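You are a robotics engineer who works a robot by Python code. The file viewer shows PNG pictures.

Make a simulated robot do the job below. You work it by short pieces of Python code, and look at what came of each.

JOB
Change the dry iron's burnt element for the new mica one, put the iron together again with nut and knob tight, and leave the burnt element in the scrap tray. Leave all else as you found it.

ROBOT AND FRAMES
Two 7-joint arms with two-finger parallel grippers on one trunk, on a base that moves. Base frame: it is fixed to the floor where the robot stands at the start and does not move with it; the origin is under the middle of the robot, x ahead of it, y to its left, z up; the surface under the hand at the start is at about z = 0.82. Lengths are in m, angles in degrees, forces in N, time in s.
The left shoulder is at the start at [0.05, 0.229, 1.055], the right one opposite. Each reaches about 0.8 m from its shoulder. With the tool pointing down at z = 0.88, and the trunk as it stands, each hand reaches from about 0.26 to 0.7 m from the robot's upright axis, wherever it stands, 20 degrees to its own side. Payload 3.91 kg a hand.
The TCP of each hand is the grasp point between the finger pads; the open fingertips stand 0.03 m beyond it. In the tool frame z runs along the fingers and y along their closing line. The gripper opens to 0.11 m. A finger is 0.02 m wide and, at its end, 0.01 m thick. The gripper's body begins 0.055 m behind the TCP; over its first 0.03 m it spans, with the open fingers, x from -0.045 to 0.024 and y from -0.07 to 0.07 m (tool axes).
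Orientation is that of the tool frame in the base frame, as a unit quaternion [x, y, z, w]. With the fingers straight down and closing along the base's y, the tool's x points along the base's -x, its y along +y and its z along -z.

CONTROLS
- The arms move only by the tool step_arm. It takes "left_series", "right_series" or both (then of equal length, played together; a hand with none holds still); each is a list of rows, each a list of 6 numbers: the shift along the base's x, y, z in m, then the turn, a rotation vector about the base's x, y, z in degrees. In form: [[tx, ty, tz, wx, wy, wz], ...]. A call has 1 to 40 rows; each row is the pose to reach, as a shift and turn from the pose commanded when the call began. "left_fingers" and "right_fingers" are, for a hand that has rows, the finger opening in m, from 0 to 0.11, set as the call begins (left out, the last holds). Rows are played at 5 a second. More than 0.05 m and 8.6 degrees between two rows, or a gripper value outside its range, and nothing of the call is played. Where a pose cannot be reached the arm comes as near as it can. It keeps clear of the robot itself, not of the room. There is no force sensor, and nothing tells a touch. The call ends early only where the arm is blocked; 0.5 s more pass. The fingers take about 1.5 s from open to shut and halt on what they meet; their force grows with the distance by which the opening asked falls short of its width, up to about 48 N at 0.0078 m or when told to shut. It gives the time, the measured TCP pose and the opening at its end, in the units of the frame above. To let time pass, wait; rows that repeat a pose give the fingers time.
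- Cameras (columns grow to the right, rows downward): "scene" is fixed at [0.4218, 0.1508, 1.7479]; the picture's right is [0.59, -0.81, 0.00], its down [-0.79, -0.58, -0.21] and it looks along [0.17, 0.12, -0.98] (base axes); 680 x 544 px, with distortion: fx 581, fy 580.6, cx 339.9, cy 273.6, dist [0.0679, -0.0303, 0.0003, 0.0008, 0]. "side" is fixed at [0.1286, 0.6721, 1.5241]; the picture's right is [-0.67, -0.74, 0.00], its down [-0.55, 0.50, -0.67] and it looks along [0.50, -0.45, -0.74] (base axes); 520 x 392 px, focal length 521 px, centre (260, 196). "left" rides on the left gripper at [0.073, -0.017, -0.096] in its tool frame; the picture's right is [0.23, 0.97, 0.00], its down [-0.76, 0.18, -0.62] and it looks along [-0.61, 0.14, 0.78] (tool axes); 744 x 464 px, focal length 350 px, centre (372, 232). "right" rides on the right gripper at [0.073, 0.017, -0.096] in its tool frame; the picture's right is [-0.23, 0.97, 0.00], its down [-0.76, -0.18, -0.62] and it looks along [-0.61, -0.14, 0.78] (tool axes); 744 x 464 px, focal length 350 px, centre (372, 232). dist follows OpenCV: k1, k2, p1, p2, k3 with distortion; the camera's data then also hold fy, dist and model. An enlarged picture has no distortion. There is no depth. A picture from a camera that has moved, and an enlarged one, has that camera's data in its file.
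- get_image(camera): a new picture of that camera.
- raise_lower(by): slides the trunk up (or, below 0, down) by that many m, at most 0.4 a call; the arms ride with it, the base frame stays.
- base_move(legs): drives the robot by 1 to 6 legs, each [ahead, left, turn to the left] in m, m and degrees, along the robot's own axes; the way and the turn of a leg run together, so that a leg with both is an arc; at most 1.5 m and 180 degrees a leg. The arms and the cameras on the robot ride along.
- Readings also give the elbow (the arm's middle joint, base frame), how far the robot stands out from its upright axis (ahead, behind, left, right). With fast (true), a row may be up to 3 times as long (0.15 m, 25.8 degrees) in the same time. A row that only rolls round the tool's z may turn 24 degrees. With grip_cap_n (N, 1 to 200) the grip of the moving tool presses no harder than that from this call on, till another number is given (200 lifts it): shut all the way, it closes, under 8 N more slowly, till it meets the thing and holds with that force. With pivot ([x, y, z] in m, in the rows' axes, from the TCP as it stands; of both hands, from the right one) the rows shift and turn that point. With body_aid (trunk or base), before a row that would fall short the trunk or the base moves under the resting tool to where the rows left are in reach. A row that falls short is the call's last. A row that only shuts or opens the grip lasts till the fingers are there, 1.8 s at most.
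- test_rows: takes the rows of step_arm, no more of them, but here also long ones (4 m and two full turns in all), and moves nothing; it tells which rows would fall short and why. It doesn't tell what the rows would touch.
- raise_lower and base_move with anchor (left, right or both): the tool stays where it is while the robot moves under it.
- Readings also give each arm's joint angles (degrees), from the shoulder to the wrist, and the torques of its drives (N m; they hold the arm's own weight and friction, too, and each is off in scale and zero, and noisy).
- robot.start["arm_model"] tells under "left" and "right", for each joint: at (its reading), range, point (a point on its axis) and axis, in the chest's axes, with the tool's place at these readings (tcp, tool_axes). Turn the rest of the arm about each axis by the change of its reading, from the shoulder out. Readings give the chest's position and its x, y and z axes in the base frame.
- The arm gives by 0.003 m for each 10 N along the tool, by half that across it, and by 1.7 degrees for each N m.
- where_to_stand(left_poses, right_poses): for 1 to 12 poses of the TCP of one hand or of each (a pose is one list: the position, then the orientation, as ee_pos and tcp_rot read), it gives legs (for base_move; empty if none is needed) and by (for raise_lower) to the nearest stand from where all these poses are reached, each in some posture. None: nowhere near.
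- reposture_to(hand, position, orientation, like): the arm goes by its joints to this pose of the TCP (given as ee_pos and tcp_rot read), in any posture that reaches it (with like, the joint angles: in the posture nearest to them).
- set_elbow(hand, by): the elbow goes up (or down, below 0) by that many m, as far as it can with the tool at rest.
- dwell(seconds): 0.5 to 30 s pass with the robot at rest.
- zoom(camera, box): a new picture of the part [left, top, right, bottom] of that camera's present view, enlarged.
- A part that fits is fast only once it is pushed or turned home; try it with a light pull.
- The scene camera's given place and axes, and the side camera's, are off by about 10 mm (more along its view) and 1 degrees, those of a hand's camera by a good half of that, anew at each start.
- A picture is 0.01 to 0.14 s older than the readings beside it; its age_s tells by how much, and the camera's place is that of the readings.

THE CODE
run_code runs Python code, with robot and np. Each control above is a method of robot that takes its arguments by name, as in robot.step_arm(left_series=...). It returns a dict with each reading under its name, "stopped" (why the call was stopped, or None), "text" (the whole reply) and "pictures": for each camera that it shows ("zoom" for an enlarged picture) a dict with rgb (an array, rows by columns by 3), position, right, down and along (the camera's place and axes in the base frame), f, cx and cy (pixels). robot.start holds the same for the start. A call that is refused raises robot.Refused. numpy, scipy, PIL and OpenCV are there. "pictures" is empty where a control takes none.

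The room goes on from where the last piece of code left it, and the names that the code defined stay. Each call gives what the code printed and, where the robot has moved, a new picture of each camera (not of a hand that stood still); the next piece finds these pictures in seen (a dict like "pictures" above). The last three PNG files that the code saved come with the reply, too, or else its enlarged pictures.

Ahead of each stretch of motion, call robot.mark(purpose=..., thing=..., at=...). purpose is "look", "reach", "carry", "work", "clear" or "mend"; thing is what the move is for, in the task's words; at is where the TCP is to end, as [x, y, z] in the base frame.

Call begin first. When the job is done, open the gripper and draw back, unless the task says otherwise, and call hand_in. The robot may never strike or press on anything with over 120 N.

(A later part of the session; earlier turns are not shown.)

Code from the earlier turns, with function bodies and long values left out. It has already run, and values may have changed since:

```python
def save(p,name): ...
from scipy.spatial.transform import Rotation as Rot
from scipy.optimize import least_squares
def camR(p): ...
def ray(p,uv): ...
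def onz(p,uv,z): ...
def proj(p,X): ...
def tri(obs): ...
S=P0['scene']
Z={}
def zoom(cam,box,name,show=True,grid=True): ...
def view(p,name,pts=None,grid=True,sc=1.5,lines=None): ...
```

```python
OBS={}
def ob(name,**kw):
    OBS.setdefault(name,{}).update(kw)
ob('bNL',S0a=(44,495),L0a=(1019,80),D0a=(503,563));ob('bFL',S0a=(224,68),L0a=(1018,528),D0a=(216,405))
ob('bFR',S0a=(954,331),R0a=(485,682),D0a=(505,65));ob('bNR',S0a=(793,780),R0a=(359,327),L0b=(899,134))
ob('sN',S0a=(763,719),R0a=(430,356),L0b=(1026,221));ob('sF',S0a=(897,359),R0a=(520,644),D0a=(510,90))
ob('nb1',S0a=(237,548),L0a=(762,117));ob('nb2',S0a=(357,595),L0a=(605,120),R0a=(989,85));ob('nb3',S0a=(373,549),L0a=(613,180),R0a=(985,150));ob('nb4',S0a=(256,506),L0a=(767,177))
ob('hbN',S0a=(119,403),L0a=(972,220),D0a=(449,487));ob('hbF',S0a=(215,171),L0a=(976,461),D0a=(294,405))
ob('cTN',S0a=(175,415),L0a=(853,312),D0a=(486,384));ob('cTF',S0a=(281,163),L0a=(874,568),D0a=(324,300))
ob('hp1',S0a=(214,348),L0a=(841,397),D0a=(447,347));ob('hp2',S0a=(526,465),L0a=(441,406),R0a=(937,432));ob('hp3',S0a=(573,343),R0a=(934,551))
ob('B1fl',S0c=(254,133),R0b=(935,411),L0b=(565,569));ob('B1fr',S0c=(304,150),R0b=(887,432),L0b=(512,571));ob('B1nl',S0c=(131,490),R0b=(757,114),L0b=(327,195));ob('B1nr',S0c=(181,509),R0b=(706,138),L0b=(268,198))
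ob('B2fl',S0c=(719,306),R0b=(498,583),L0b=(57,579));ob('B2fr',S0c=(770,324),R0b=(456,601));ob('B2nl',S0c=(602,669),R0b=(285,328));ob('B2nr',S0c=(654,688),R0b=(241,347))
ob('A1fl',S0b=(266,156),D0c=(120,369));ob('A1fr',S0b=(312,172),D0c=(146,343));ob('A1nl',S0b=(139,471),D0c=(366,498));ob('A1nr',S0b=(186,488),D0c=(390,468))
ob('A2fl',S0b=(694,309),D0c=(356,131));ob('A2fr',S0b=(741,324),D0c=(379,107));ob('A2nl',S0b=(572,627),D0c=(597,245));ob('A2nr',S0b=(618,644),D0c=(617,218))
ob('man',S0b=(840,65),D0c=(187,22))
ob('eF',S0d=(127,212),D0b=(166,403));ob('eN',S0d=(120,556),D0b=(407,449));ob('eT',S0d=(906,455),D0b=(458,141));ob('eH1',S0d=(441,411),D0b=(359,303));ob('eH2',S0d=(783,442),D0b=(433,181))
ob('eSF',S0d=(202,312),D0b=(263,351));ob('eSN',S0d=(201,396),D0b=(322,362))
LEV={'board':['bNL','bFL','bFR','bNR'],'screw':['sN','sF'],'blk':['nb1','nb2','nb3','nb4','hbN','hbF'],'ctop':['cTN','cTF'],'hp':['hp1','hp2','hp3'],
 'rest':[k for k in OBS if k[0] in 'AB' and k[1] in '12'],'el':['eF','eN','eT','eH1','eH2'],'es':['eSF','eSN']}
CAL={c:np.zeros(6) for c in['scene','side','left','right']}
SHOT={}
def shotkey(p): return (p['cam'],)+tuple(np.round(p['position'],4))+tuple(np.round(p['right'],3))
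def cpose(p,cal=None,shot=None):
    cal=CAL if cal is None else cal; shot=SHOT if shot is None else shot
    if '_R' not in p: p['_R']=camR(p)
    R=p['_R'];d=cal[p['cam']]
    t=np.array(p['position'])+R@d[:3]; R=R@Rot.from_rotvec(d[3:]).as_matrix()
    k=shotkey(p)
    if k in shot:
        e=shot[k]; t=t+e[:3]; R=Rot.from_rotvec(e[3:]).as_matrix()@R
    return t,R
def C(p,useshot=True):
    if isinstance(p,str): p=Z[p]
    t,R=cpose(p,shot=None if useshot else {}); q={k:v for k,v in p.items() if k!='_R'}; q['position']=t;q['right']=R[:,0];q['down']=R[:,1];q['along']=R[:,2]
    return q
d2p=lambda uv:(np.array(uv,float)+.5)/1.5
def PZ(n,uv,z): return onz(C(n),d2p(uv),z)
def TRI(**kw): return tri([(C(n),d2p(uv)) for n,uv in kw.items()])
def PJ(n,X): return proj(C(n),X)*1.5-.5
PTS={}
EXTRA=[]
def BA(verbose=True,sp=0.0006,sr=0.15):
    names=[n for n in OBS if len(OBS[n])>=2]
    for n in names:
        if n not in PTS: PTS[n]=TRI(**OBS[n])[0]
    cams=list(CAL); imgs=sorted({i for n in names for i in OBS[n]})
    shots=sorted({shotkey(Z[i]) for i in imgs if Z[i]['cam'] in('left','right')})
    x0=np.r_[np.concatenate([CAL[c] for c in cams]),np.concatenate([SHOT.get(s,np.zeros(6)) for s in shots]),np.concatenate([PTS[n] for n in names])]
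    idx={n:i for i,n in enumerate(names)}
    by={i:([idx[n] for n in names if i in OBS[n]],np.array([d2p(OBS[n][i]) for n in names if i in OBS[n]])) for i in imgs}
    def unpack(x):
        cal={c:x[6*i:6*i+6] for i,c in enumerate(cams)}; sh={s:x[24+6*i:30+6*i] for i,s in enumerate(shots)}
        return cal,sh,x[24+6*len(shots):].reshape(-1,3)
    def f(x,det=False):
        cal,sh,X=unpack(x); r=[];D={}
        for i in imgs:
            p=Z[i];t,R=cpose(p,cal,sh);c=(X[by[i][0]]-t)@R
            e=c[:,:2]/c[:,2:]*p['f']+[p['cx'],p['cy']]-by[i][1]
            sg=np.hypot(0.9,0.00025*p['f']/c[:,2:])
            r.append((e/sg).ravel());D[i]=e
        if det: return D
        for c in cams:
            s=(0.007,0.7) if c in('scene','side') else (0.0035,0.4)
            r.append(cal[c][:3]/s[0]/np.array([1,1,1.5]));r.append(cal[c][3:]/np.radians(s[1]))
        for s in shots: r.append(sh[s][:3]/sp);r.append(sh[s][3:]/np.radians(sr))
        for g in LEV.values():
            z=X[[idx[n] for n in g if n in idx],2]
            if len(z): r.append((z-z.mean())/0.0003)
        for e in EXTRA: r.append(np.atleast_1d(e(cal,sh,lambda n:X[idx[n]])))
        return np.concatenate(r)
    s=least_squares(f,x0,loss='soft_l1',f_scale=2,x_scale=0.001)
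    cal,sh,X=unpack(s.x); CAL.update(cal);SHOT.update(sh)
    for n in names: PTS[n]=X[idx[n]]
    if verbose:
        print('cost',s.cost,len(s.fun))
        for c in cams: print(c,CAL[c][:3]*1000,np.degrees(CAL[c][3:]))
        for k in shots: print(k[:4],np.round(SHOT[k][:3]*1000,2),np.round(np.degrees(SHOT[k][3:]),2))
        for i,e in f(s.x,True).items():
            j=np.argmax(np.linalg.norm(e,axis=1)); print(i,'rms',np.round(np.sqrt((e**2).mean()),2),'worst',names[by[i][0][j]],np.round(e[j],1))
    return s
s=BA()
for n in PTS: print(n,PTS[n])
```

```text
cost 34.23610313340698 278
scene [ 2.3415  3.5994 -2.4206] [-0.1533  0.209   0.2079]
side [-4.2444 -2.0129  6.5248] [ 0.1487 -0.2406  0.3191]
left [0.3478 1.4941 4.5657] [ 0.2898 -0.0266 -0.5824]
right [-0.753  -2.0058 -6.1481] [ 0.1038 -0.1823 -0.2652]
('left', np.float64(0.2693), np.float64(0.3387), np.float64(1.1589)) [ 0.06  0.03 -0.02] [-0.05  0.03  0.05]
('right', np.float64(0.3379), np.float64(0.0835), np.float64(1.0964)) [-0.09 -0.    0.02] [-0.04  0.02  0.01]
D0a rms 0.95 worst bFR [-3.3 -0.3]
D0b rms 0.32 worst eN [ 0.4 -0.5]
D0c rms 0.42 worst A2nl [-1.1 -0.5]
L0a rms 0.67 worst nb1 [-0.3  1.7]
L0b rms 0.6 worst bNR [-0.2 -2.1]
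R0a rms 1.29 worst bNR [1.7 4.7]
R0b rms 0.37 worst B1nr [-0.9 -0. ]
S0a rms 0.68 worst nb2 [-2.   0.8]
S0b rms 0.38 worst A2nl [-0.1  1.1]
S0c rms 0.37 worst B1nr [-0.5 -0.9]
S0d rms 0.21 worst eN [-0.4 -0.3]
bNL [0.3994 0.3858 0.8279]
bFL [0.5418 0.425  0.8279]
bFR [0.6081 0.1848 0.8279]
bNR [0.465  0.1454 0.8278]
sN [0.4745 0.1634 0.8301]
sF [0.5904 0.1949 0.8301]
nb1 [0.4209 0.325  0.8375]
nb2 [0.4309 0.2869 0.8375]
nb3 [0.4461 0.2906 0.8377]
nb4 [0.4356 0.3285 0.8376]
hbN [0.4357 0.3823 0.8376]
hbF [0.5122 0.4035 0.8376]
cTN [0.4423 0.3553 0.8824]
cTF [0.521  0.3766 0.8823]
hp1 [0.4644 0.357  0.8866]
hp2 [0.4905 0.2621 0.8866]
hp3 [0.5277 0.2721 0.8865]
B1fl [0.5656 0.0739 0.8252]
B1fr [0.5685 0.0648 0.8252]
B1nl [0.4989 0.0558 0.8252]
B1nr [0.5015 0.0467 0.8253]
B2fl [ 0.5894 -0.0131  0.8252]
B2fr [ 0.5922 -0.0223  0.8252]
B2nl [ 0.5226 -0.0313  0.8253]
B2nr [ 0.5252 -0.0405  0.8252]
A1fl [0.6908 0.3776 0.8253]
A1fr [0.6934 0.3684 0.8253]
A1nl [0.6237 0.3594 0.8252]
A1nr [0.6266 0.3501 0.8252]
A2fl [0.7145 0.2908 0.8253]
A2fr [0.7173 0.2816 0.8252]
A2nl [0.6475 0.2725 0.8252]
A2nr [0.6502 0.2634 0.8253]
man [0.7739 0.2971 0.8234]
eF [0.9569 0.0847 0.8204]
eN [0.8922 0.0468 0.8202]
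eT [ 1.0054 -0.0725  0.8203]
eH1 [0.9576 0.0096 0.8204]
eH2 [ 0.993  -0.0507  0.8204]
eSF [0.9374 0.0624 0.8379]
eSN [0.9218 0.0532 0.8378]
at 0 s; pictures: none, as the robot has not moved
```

```python
def ironframe():
    global U,V,O
    d=(PTS['bFR']-PTS['bFL'])+(PTS['bNR']-PTS['bNL']); d[2]=0; U=d/np.linalg.norm(d); V=np.array([-U[1],U[0],0])
    O=(PTS['cTN']+PTS['cTF'])/2; O[2]=0
ironframe()
I=lambda X:np.array([(X-O)@U,(X-O)@V,X[2]])
W=lambda u,v,z:O+u*U+v*V+np.array([0,0,z])
print(np.degrees(np.arctan2(U[1],U[0])),O)
for n in ['bNL','bFL','bFR','bNR','cTN','cTF','hp1','hp2','hp3','hbN','hbF','B1fl','B2nr','A1fl','A2nr','man','eSF','eT']: print(n,I(PTS[n]))
print('tip top',I(PZ('S0a',(777,493),.8823)))
for z in (.835,.84,.845):print('tip rim',I(PZ('S0a',(816,526),z)))
print('rim heel',I(TRI(S0a=(159,439),L0a=(903,207),D0a=(484,462))[0]))
print('rim heelF',I(TRI(L0a=(919,487),D0a=(303,364))[0]))
for z in (.89,.90,.905,.91): print('knob',I(PZ('S0a',(673,443),z)),I(PZ('L0a',(303,512),z)),I(PZ('R0a',(808,580),z)))
for z in (.93,.94,.95,.96): print('bar',I(PZ('S0a',(355,299),z)),I(PZ('L0a',(650,617),z)),I(PZ('L0a',(650,567),z)),I(PZ('L0a',(406,580),z)),I(PZ('S0a',(548,380),z)))
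zoom('scene',[305,280,365,330],'S0k')
zoom('right',[590,160,700,260],'R0k')
zoom('left',[170,200,270,270],'L0k')
# table edge
print(I(onz(C(dict(S,cam='scene')),(300,375),.817)),I(onz(C(dict(S,cam='scene')),(590,494),.817)))
```

```text
-74.65104437555107 [0.4817 0.366  0.    ]
bNL [-0.0409 -0.0741  0.8279]
bFL [-0.041   0.0736  0.8279]
bFR [0.2081 0.074  0.8279]
bNR [ 0.2083 -0.0745  0.8278]
cTN [-0.0002 -0.0408  0.8824]
cTF [0.0002 0.0408 0.8823]
hp1 [ 0.0041 -0.019   0.8866]
hp2 [ 0.1025 -0.019   0.8866]
hp3 [0.1027 0.0195 0.8865]
hbN [-0.028  -0.04    0.8376]
hbF [-0.0281  0.0394  0.8376]
B1fl [0.3039 0.0037 0.8252]
B2nr [ 0.4035 -0.0656  0.8252]
A1fl [0.0442 0.2048 0.8253]
A2nr [0.1435 0.1354 0.8253]
man [0.1437 0.2636 0.8234]
eSF [0.4134 0.3591 0.8379]
eT [0.5614 0.3891 0.8203]
tip top [ 0.1743 -0.0005  0.8823]
tip rim [0.188  0.0005 0.835 ]
tip rim [ 0.188  -0.0002  0.84  ]
tip rim [ 0.1881 -0.0008  0.845 ]
rim heel [-0.0108 -0.0466  0.8418]
rim heelF [-0.0103  0.0467  0.8412]
knob [0.1409 0.0016 0.89  ] [0.1452 0.011  0.89  ] [0.1331 0.0106 0.89  ]
knob [0.1416 0.0002 0.9   ] [0.1386 0.0028 0.9   ] [ 0.1378 -0.0003  0.9   ]
knob [ 0.1419 -0.0005  0.905 ] [ 0.1353 -0.0014  0.905 ] [ 0.1402 -0.0057  0.905 ]
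knob [ 0.1422 -0.0012  0.91  ] [ 0.132  -0.0055  0.91  ] [ 0.1426 -0.0112  0.91  ]
bar [0.0453 0.0029 0.93  ] [0.0482 0.0117 0.93  ] [ 0.0456 -0.0039  0.93  ] [ 0.1019 -0.0013  0.93  ] [0.1045 0.0004 0.93  ]
bar [0.0471 0.0014 0.94  ] [0.0448 0.002  0.94  ] [ 0.0422 -0.0129  0.94  ] [ 0.0961 -0.0104  0.94  ] [ 0.1056 -0.0011  0.94  ]
bar [ 0.0489 -0.0001  0.95  ] [ 0.0413 -0.0077  0.95  ] [ 0.0389 -0.0219  0.95  ] [ 0.0903 -0.0195  0.95  ] [ 0.1067 -0.0025  0.95  ]
bar [ 0.0508 -0.0015  0.96  ] [ 0.0378 -0.0174  0.96  ] [ 0.0355 -0.031   0.96  ] [ 0.0844 -0.0287  0.96  ] [ 0.1078 -0.0039  0.96  ]
[ 0.1272 -0.1081  0.817 ] [ 0.5964 -0.1168  0.817 ]
at 0 s; pictures: S0k.png, R0k.png, L0k.png
```

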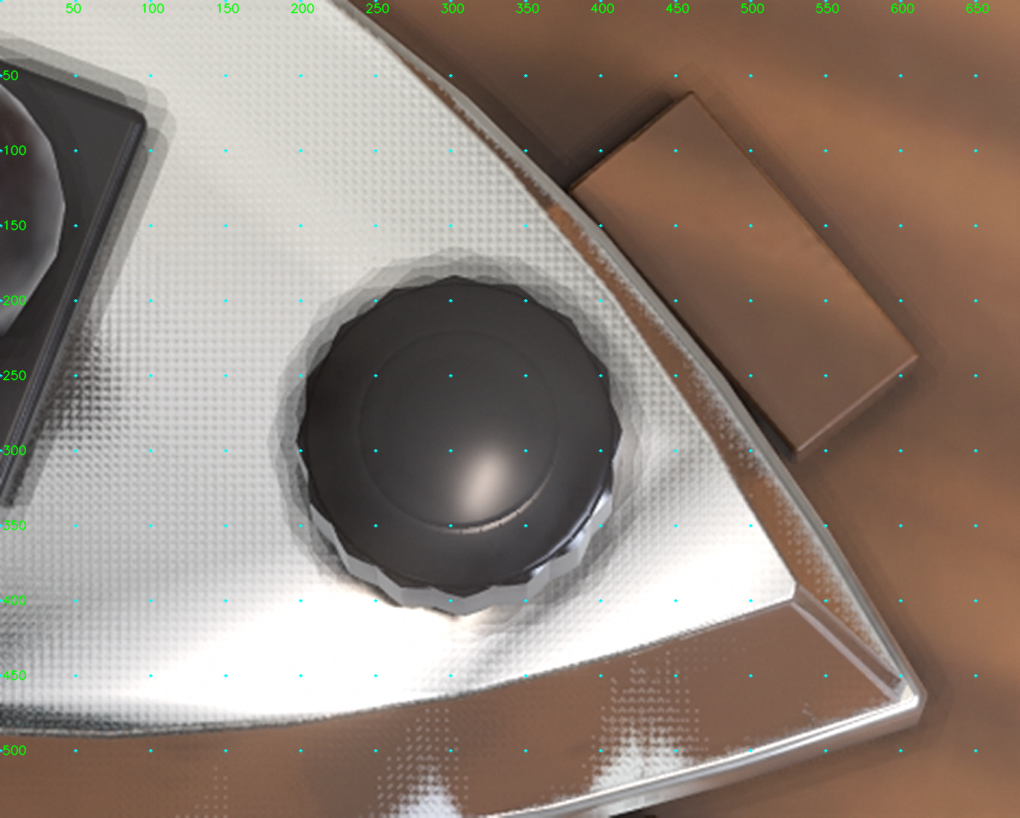

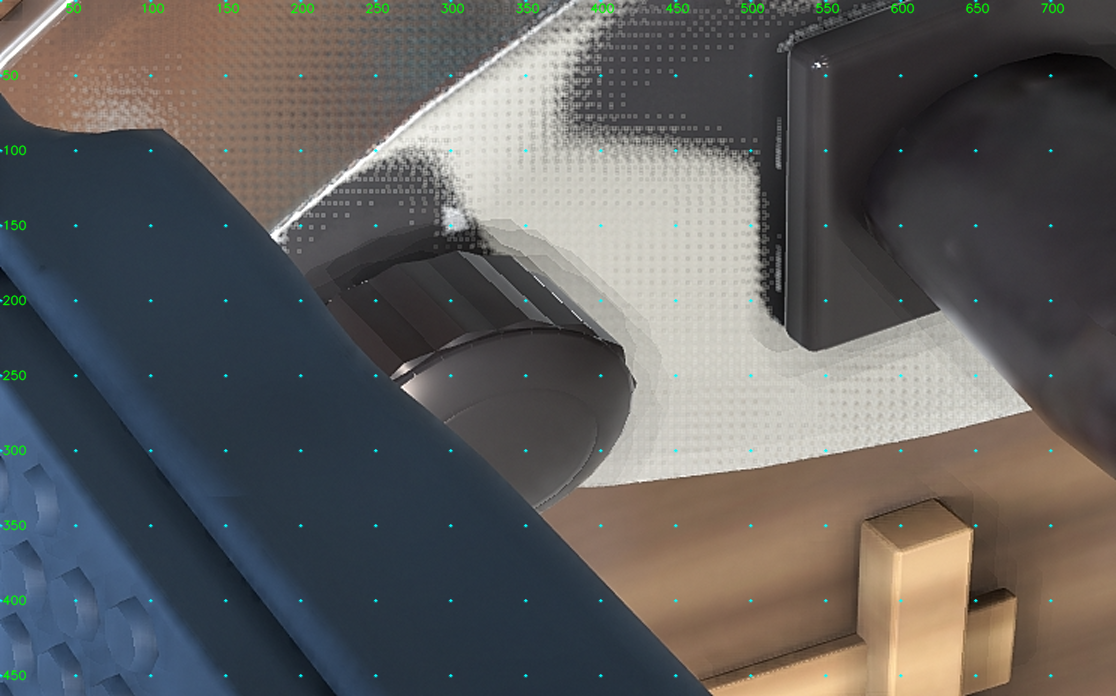

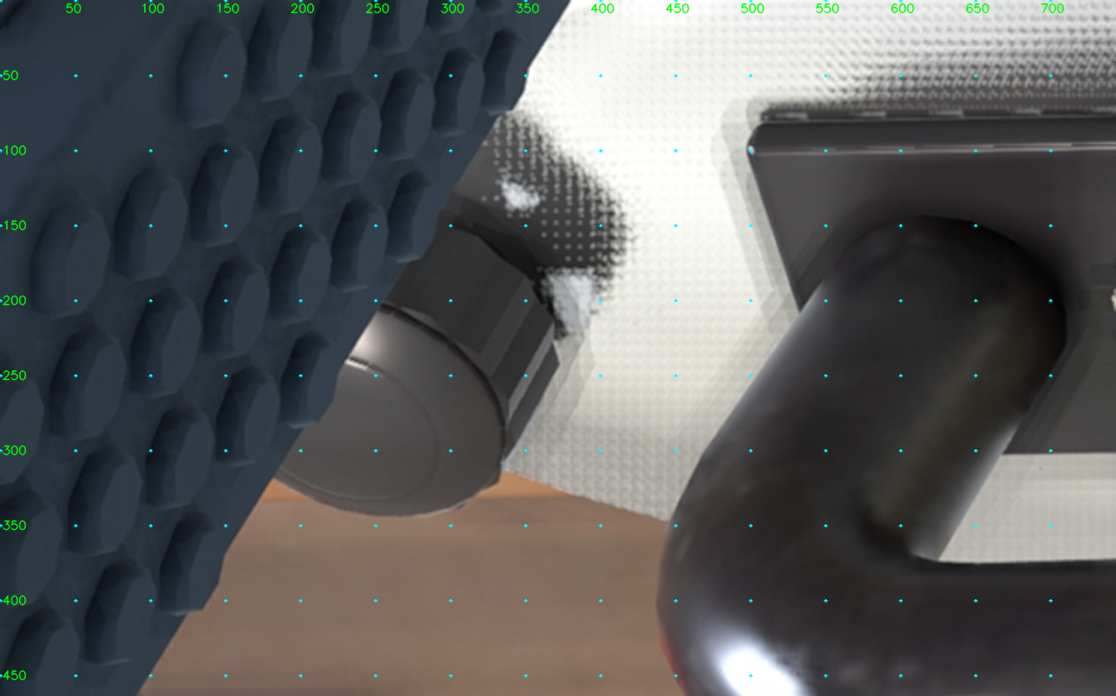

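```python
def circ(c,r,n=40):
    a=np.linspace(0,2*np.pi,n+1); return np.array(c)+r*np.c_[np.cos(a),np.sin(a),0*a]
def over(n,curves,name=None,pts=None):
    q=C(n); view(Z[n],name or n,lines=[proj(q,c)-.5 for c in curves],pts=None if pts is None else proj(q,pts)-.5,grid=False)
print(I(PZ('S0k',(688,0),.9)))
for z in(.900,.903): print(I(PZ('S0k',(459,435),z)),I(PZ('S0k',(459,431),z+.002)),np.linalg.norm(PZ('S0k',(622,432),z)-PZ('S0k',(297,440),z)))
cs=[circ(W(.1415,0,.902),.0148),circ(W(.1415,0,.887),.0148),circ(W(.1415,0,.9045),.009)]
for n in['S0k','R0k','L0k']: over(n,cs)
def Rdown(yaw): # yaw 0: closing along base y, camera toward the robot
    return Rot.from_euler('z',yaw,degrees=True)*Rot.from_quat([0,1,0,0])
def pose(X,yaw): return list(map(float,X))+list(map(float,Rdown(yaw).as_quat()))
eb=(PTS['eSF']+PTS['eSN'])/2
ps=[pose(W(.1415,0,.92),15),pose(W(.0,0,.87),15),pose(eb+[0,0,.02],30),pose(W(.35,-.03,.87),15),pose(W(.09,.17,.87),15)]
print(robot.where_to_stand(right_poses=ps))
print(robot.where_to_stand(right_poses=ps[2:3]))
print(robot.where_to_stand(left_poses=ps))
```

```text
[0.1466 0.0447 0.9   ]
[0.1412 0.     0.9   ] [0.1412 0.0001 0.902 ] 0.029303641204220795
[ 0.1414 -0.0004  0.903 ] [ 0.1414 -0.0003  0.905 ] 0.02920015763571417
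{'stopped': None, 'text': 'legs: [[0.225, 0.0, 0.0], [0.0, 0.0, 60.0]]\nby: -0.2', 'legs': [[0.225, 0.0, 0.0], [0.0, 0.0, 60.0]], 'by': -0.2, 'pictures': {}}
{'stopped': None, 'text': 'legs: [[0.225, 0.0, 0.0], [0.0, 0.0, 60.0]]\nby: 0.0', 'legs': [[0.225, 0.0, 0.0], [0.0, 0.0, 60.0]], 'by': 0.0, 'pictures': {}}
{'stopped': None, 'text': 'legs: [[0.225, -0.075, 0.0], [0.0, 0.0, -60.0]]\nby: -0.2', 'legs': [[0.225, -0.075, 0.0], [0.0, 0.0, -60.0]], 'by': -0.2, 'pictures': {}}
at 0 s; pictures: scene, side, S0k.png, R0k.png, L0k.png
```

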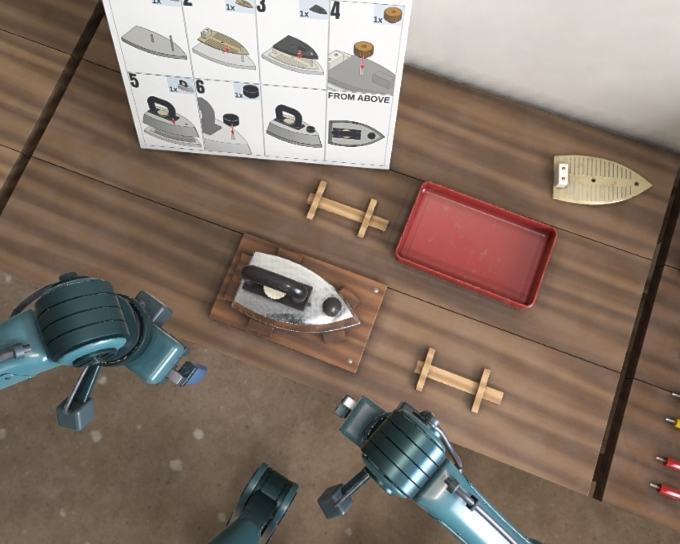

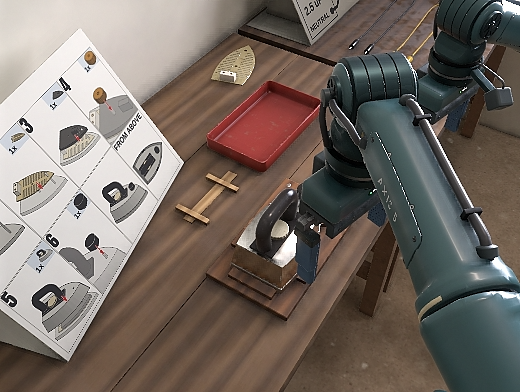

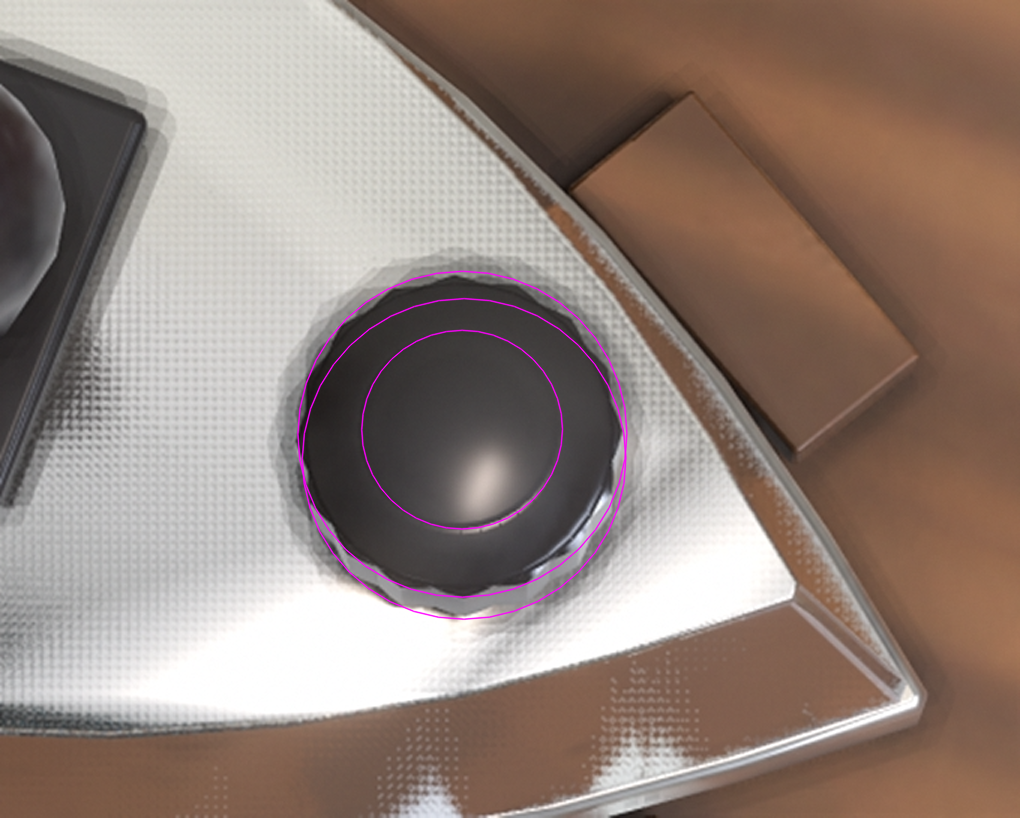

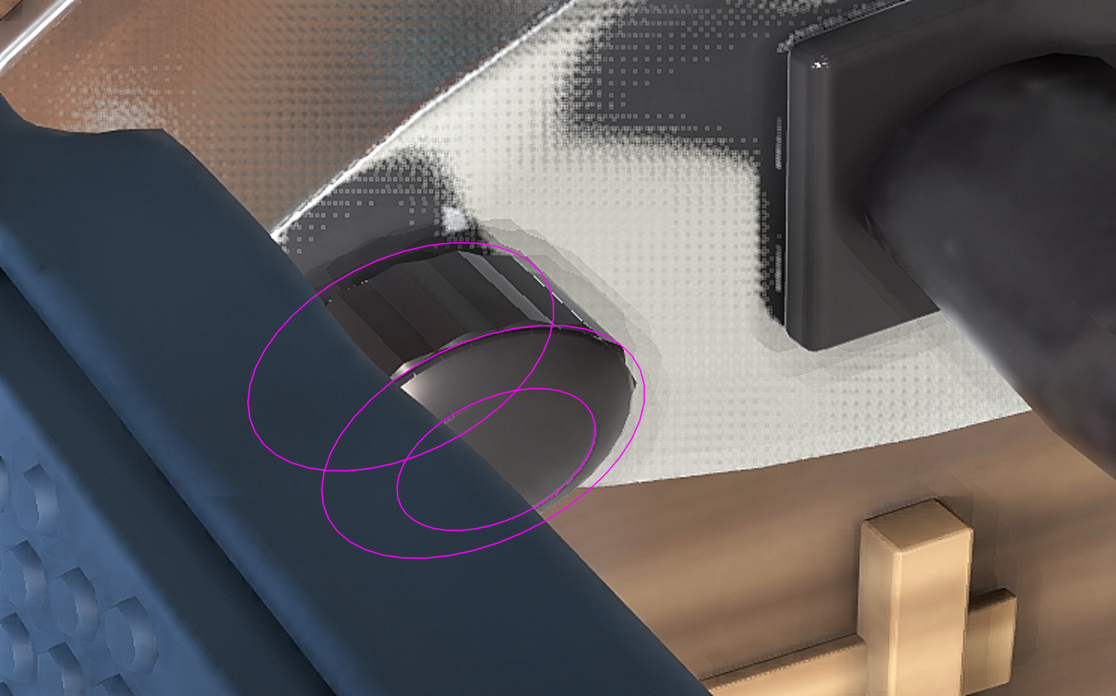

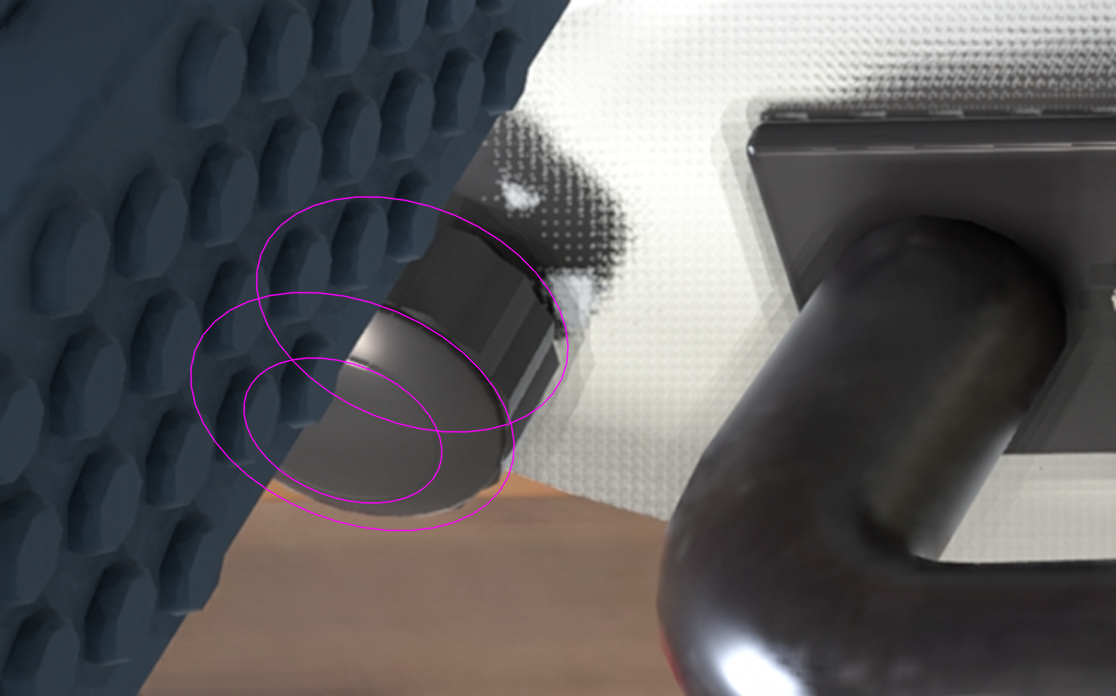

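```python
AM=robot.start['arm_model']
def fk(side,q):
    m=AM[side];R=np.eye(3);t=np.zeros(3);pts=[]
    for i in range(7):
        a=np.array(m['axis'][i]);a/=np.linalg.norm(a);p=np.array(m['point'][i])
        pts.append(R@p+t)
        Ri=Rot.from_rotvec(a*np.radians(q[i]-m['at'][i])).as_matrix()
        t=t+R@(p-Ri@p);R=R@Ri
    return R@np.array(m['tcp'])+t,R@np.array(m['tool_axes']).T,np.array(pts)
def ik(side,X,Rw,stand,q0=None,elb=0.0):
    x,y,h,zc=stand;Rc=Rot.from_euler('z',h,degrees=True).as_matrix();c=np.array([x,y,zc])
    Xc=Rc.T@(X-c);Rt=Rc.T@Rw.as_matrix();rg=np.array(AM[side]['range'])
    q0=np.clip(np.array(AM[side]['at'] if q0 is None else q0),rg[:,0]+.1,rg[:,1]-.1)
    def f(q):
        p,R,pts=fk(side,q)
        return np.r_[(p-Xc)*1000,Rot.from_matrix(R@Rt.T).as_rotvec()*300,(pts[3,2]-elb)*3]
    s=least_squares(f,q0,bounds=(rg[:,0],rg[:,1]))
    return np.round(s.x),np.round(np.linalg.norm(s.fun[:6]),1),np.round(Rc@fk(side,s.x)[2][3]+c,2)
ea=PTS['eH2']-PTS['eH1'];eyaw=np.degrees(np.arctan2(ea[1],ea[0]))+90;print('eyaw',eyaw, np.linalg.norm(ea))
for st in [(0.22,0.05,30,1.115),(0.24,0.05,20,1.115),(0.21,0.07,40,1.115)]:
    print(st,I(np.array([st[0],st[1],0])))
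    for n,s,X,yw in [('knob','right',W(.141,0,.917),15),('knob hi','right',W(.141,0,1.0),15),('heel','right',W(.01,0,.875),15),('heel hi','right',W(.01,0,.95),15),('lug','right',W(.105,0,.88),105),('new','right',eb+[0,0,.018],eyaw),('new hi','right',eb+[0,0,.08],eyaw),('restA','right',W(.12,.17,.87),105),('restB','right',W(.38,-.03,.87),105),('park','right',W(.25,0,.85),15),('tray','right',W(.24,.2,.87),15),('handle','left',W(.06,0,.96),-75),('handle','left',W(.06,0,1.03),105),('cpark','left',W(-.2,0,.94),-75)]:
        print(n,*ik(s,X,Rdown(yw),st,elb=-0.03))
```

```text
eyaw 30.36887770876549 0.06997542979015184
(0.22, 0.05, 30, 1.115) [ 0.2354 -0.336   0.    ]
knob [ 84.  16. -86. 111.  86. -94. 109.] 0.0 [ 0.67 -0.03  1.08]
knob hi [  83.   12.  -69.  109.   90. -111.  110.] 0.0 [ 0.67 -0.01  1.08]
heel [ 85.  -8. -93.  80.  85. -86. 103.] 0.0 [0.61 0.08 1.08]
heel hi [  84.   -9.  -79.   80.   81. -101.  103.] 0.0 [0.6  0.09 1.08]
lug [ 85.   9. -93. 103.  84. -88.  19.] 0.0 [0.66 0.   1.08]
new [ 84.  32. -92.  41.  91. -82.   9.] 0.0 [ 0.69 -0.12  1.08]
new hi [ 82.  32. -71.  44.  75. -95.   9.] 0.0 [ 0.69 -0.12  1.08]
restA [ 85.  11. -92.  72.  86. -85. -14.] 0.0 [ 0.66 -0.    1.08]
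restB [  25.   52.  -35.  144.   66. -115.   -7.] 8.4 [ 0.58 -0.28  0.94]
park [  84.   36. -100.  127.   78.  -82.  107.] 0.0 [ 0.69 -0.14  1.08]
tray [ 84.  31. -91.  84.  85. -86.  69.] 0.0 [ 0.69 -0.11  1.08]
handle [-66. 147.  71. 119. 105. -75. -24.] 10.5 [0.29 0.53 1.22]
handle [-66. 147.  84. 115. 111. -88. 155.] 3.4 [0.29 0.53 1.22]
cpark [-66. 115.  63. 106.  98. -83. -67.] 0.0 [0.13 0.58 1.17]
(0.24, 0.05, 20, 1.115) [ 0.2407 -0.3167  0.    ]
knob [ 84.   3. -86. 104.  85. -95. 106.] 0.0 [ 0.65 -0.04  1.08]
knob hi [  83.   -1.  -70.  102.   87. -111.  106.] 0.0 [ 0.65 -0.02  1.08]
heel [ 84. -22. -94.  71.  85. -86.  98.] 0.0 [0.58 0.07 1.08]
heel hi [  83.  -23.  -78.   71.   79. -101.   97.] 0.0 [0.58 0.08 1.09]
lug [ 85.  -4. -93.  96.  84. -88.  15.] 0.0 [ 0.64 -0.01  1.08]
new [ 85.  12. -97.  24.  95. -82.   2.] 0.0 [ 0.67 -0.09  1.08]
new hi [ 83.  12. -61.  29.  63. -96.   3.] 0.0 [ 0.67 -0.09  1.08]
restA [ 85.  -5. -93.  61.  86. -85. -19.] 0.0 [ 0.64 -0.    1.08]
restB [ 82.  52. -96. 141.  77. -86.   5.] 0.0 [ 0.64 -0.3   1.08]
park [  85.   23. -100.  121.   80.  -82.  104.] 0.0 [ 0.67 -0.14  1.08]
tray [ 84.  16. -92.  76.  86. -86.  66.] 0.0 [ 0.67 -0.1   1.08]
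handle [-66. 133.  72. 130. 102. -79. -15.] 0.0 [0.33 0.55 1.2 ]
handle [-66. 132.  86. 127. 111. -92. 164.] 0.0 [0.33 0.56 1.2 ]
cpark [-66.  92.  68. 117.  92. -92. -67.] 0.0 [0.13 0.58 1.12]
(0.21, 0.07, 40, 1.115) [ 0.2135 -0.3403  0.    ]
knob [ 83.  32. -85. 123.  86. -94. 116.] 0.0 [ 0.7  -0.01  1.08]
knob hi [  82.   28.  -67.  121.   94. -110.  117.] 0.0 [0.69 0.01 1.08]
heel [ 85.   8. -93.  95.  84. -87. 112.] 0.0 [0.65 0.11 1.08]
heel hi [  84.    8.  -79.   96.   85. -101.  112.] 0.0 [0.65 0.11 1.08]
lug [ 84.  25. -93. 115.  83. -88.  26.] 0.0 [0.69 0.02 1.08]
new [ 81.  54. -88.  57.  89. -83.  13.] 0.0 [ 0.7  -0.13  1.08]
new hi [ 79.  54. -72.  59.  80. -95.  13.] 0.0 [ 0.7  -0.13  1.08]
restA [ 84.  31. -91.  88.  85. -86.  -7.] 0.0 [ 0.7  -0.    1.08]
restB [  -6.   56.    0.  144.   68. -115.  -17.] 40.5 [ 0.56 -0.27  0.94]
park [  82.   54. -100.  137.   75.  -82.  109.] 0.0 [ 0.7  -0.13  1.08]
tray [ 82.  50. -89.  97.  84. -86.  72.] 0.0 [ 0.7  -0.11  1.08]
handle [-66. 147.  74. 120. 106. -70. -32.] 82.5 [0.19 0.55 1.22]
handle [-66. 147.  84. 117. 111. -80. 148.] 76.2 [0.19 0.55 1.22]
cpark [-66. 136.  60.  98. 106. -75. -68.] 0.0 [0.14 0.57 1.2 ]
at 0 s; pictures: none, as the robot has not moved
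```

```python
LOG=[]
def st(r,short=False):
    global last
    last=r; LOG.append({k:v for k,v in r.items() if k not in('pictures','text')})
    if r.get('stopped'): print('STOPPED',r['stopped'])
    print(r['text'] if not short else '')
    return r
robot.mark(purpose='reach',thing='the dry iron (stand at the bench)',at=[0.59,0.283,1.06])
r=robot.raise_lower(by=0.06)
r=st(robot.base_move(legs=[[0.155,-0.026,25]]))
```

```text
t: 3.1
left_ee_pos: [0.3231, 0.4728, 1.1233]
left_tcp_rot: [-0.213, 0.977, -0.001, 0.001]
left_finger_gap: 0.1099
left_joint angles: [-3.7, 119.2, 24.9, 111.9, 124.7, -96.0, 31.4]
left_joint torques: [5.52, 8.62, 4.95, -3.28, -0.04, 0.07, -0.02]
left_elbow: [0.0281, 0.4928, 1.2721]
right_ee_pos: [0.5075, 0.2375, 1.0599]
right_tcp_rot: [-0.212, 0.977, 0.0, 0.0]
right_finger_gap: 0.11
right_joint angles: [90.4, -1.7, -64.7, 82.1, 86.7, -115.1, 83.2]
right_joint torques: [11.01, 0.66, 4.03, 0.61, -0.13, 0.13, 0.14]
right_elbow: [0.5709, -0.0269, 1.1243]
trunk travel left (down, up): [-0.334, 0.169]
robot x, y, heading: [0.1578, 0.0091, 24.5]
stands out: [0.456, 0.295, 0.569, 0.295]
chest position: [0.1596, 0.0086, 1.1139]
chest axes: [[0.9101, 0.4143, 0.0003], [-0.4143, 0.9101, -0.0001], [-0.0003, 0.0, 1.0]]
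at 3 s; pictures: scene, right, left, side
```

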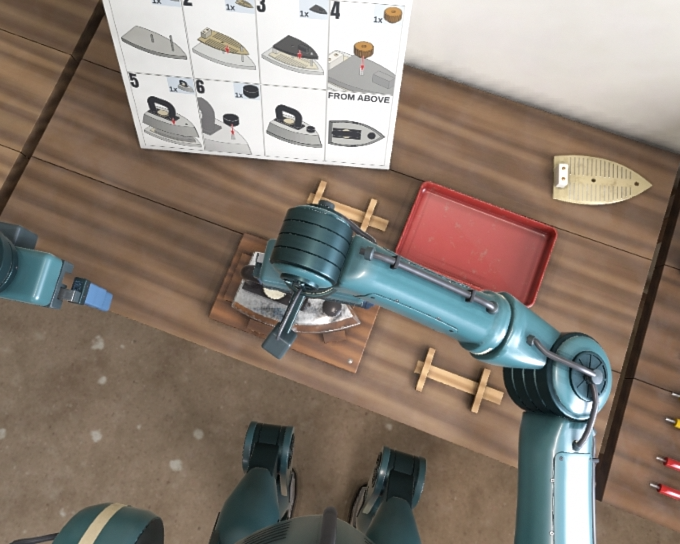

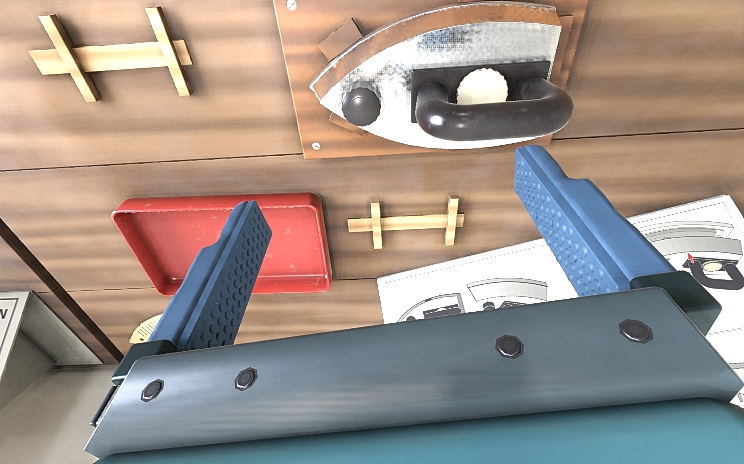

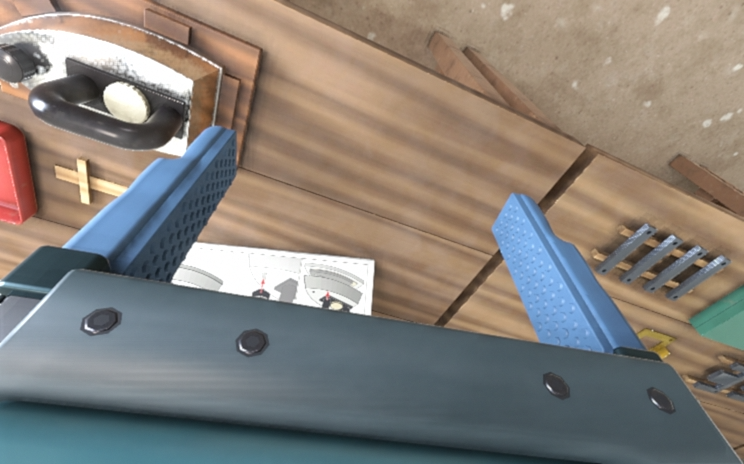

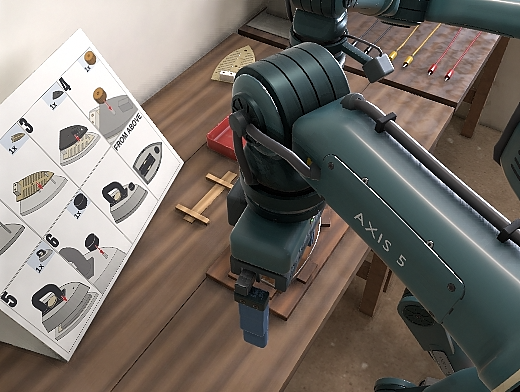

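```python
Sc=C(dict(seen['scene'],cam='scene'))
for z in(.3,.5,.82,1.0): X=onz(Sc,(330,507),z); print(z,X,I(X))
def zbox(cam,X,half,pic=None):
    p=C(dict(pic or robot.get_image(camera=cam)['pictures'][cam],cam=cam)); q=np.atleast_2d(proj(p,X)); h,w=p['rgb'].shape[:2]
    lo=q.min(0)-half;hi=q.max(0)+half
    return [max(0,lo[0]),max(0,lo[1]),min(w,hi[0]),min(h,hi[1])]
def showpts(n,names=None):
    p=Z[n];h,w=p['rgb'].shape[:2];out={}
    for k in (names or PTS):
        q=PJ(n,PTS[k])
        if 0<q[0]<w*1.5 and 0<q[1]<h*1.5: out[k]=tuple(np.round(q).astype(int).tolist())
    print(n,out)
zoom('right',[260,0,600,180],'R1a');showpts('R1a')
zoom('right',[10,0,210,120],'R1b');showpts('R1b')
zoom('right',[335,175,480,265],'R1c');showpts('R1c')
```

```text
0.3 [0.2058 0.0154 0.3   ] [ 0.2651 -0.3588  0.3   ]
0.5 [0.2354 0.0335 0.5   ] [ 0.2554 -0.3255  0.5   ]
0.82 [0.2826 0.0624 0.82  ] [ 0.24   -0.2723  0.82  ]
1.0 [0.3092 0.0787 1.    ] [ 0.2314 -0.2423  1.    ]
R1a {'bFL': (943, 473), 'bFR': (142, 522), 'sN': (95, 19), 'sF': (178, 480), 'nb3': (639, 10), 'hbN': (1018, 50), 'hbF': (939, 377), 'cTN': (977, 86), 'cTF': (891, 454), 'hp1': (939, 205), 'hp2': (488, 236), 'hp3': (488, 404), 'A1nl': (646, 651), 'A1nr': (617, 654), 'A2nl': (386, 665), 'A2nr': (359, 667)}
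R1b {'B1fl': (996, 533), 'B1fr': (941, 539), 'B1nl': (810, 48), 'B1nr': (748, 54), 'B2fl': (479, 568), 'B2fr': (425, 574), 'B2nl': (218, 95), 'B2nr': (157, 101)}
R1c {'A1fl': (901, 540), 'A1fr': (842, 543), 'A1nl': (937, 183), 'A1nr': (871, 188), 'A2fl': (352, 565), 'A2fr': (294, 569), 'A2nl': (328, 215), 'A2nr': (264, 220)}
at 3 s; pictures: R1a.png, R1b.png, R1c.png
```

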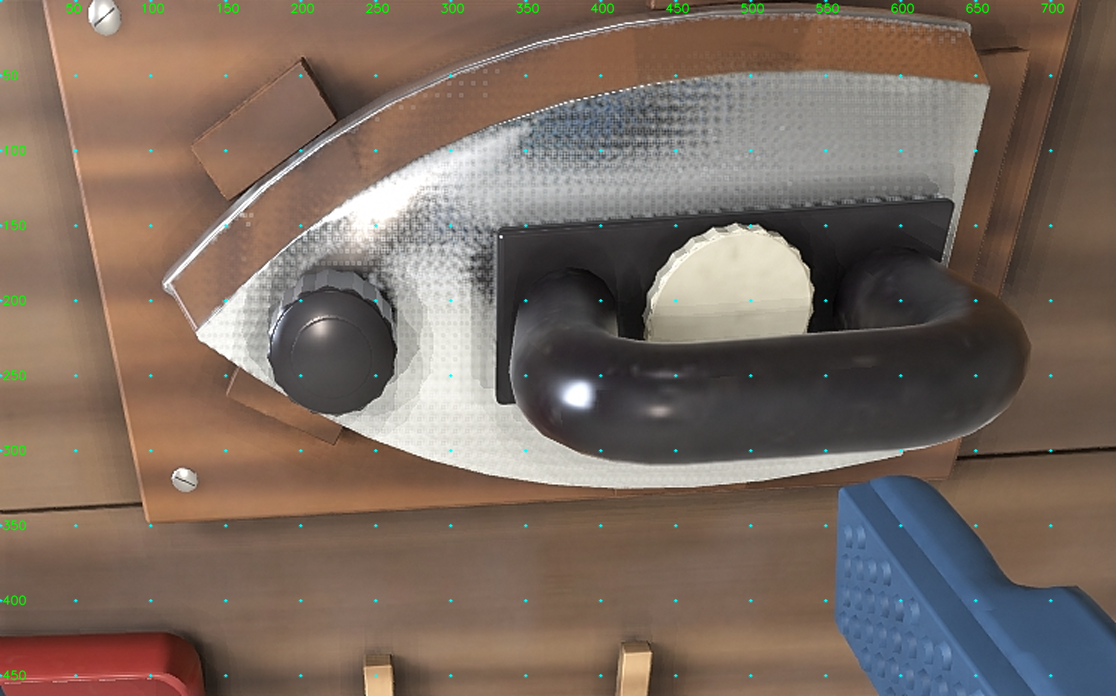

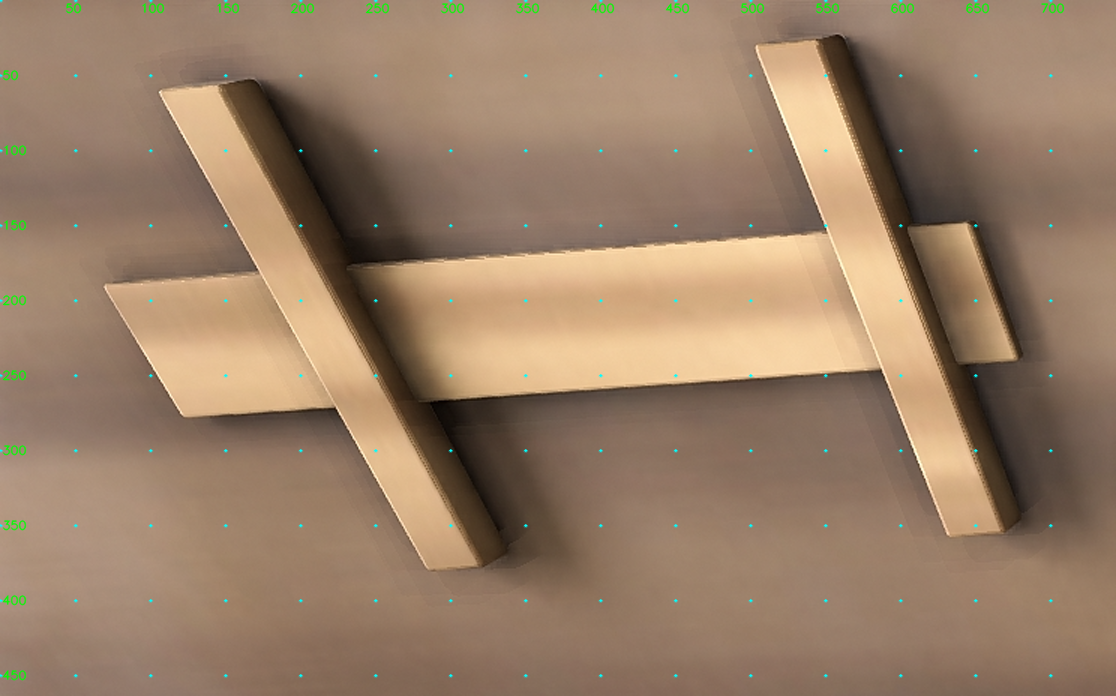

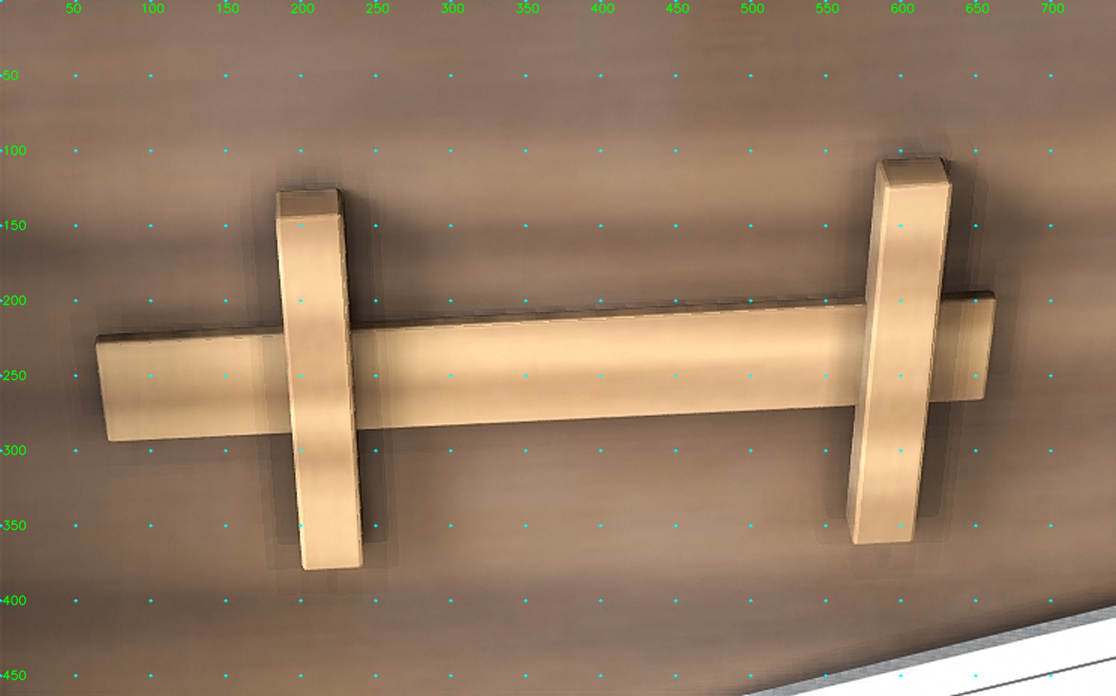

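```python
zoom('left',[0,0,290,210],'L1a');showpts('L1a')
zoom('side',[205,230,305,360],'D1a')
zoom('scene',[20,240,130,330],'S1a')
```

```text
L1a {'bNL': (859, 172), 'bFL': (779, 570), 'bFR': (5, 305), 'sF': (42, 282), 'nb1': (623, 99), 'nb2': (475, 35), 'nb3': (473, 93), 'nb4': (616, 153), 'hbN': (787, 272), 'hbF': (750, 491), 'cTN': (635, 274), 'cTF': (610, 524), 'hp1': (606, 347), 'hp2': (212, 199), 'hp3': (228, 336), 'A1nl': (536, 620), 'A1nr': (509, 612), 'A2fl': (294, 680), 'A2fr': (267, 673), 'A2nl': (280, 538), 'A2nr': (251, 530)}
at 3 s; pictures: L1a.png, D1a.png, S1a.png
```

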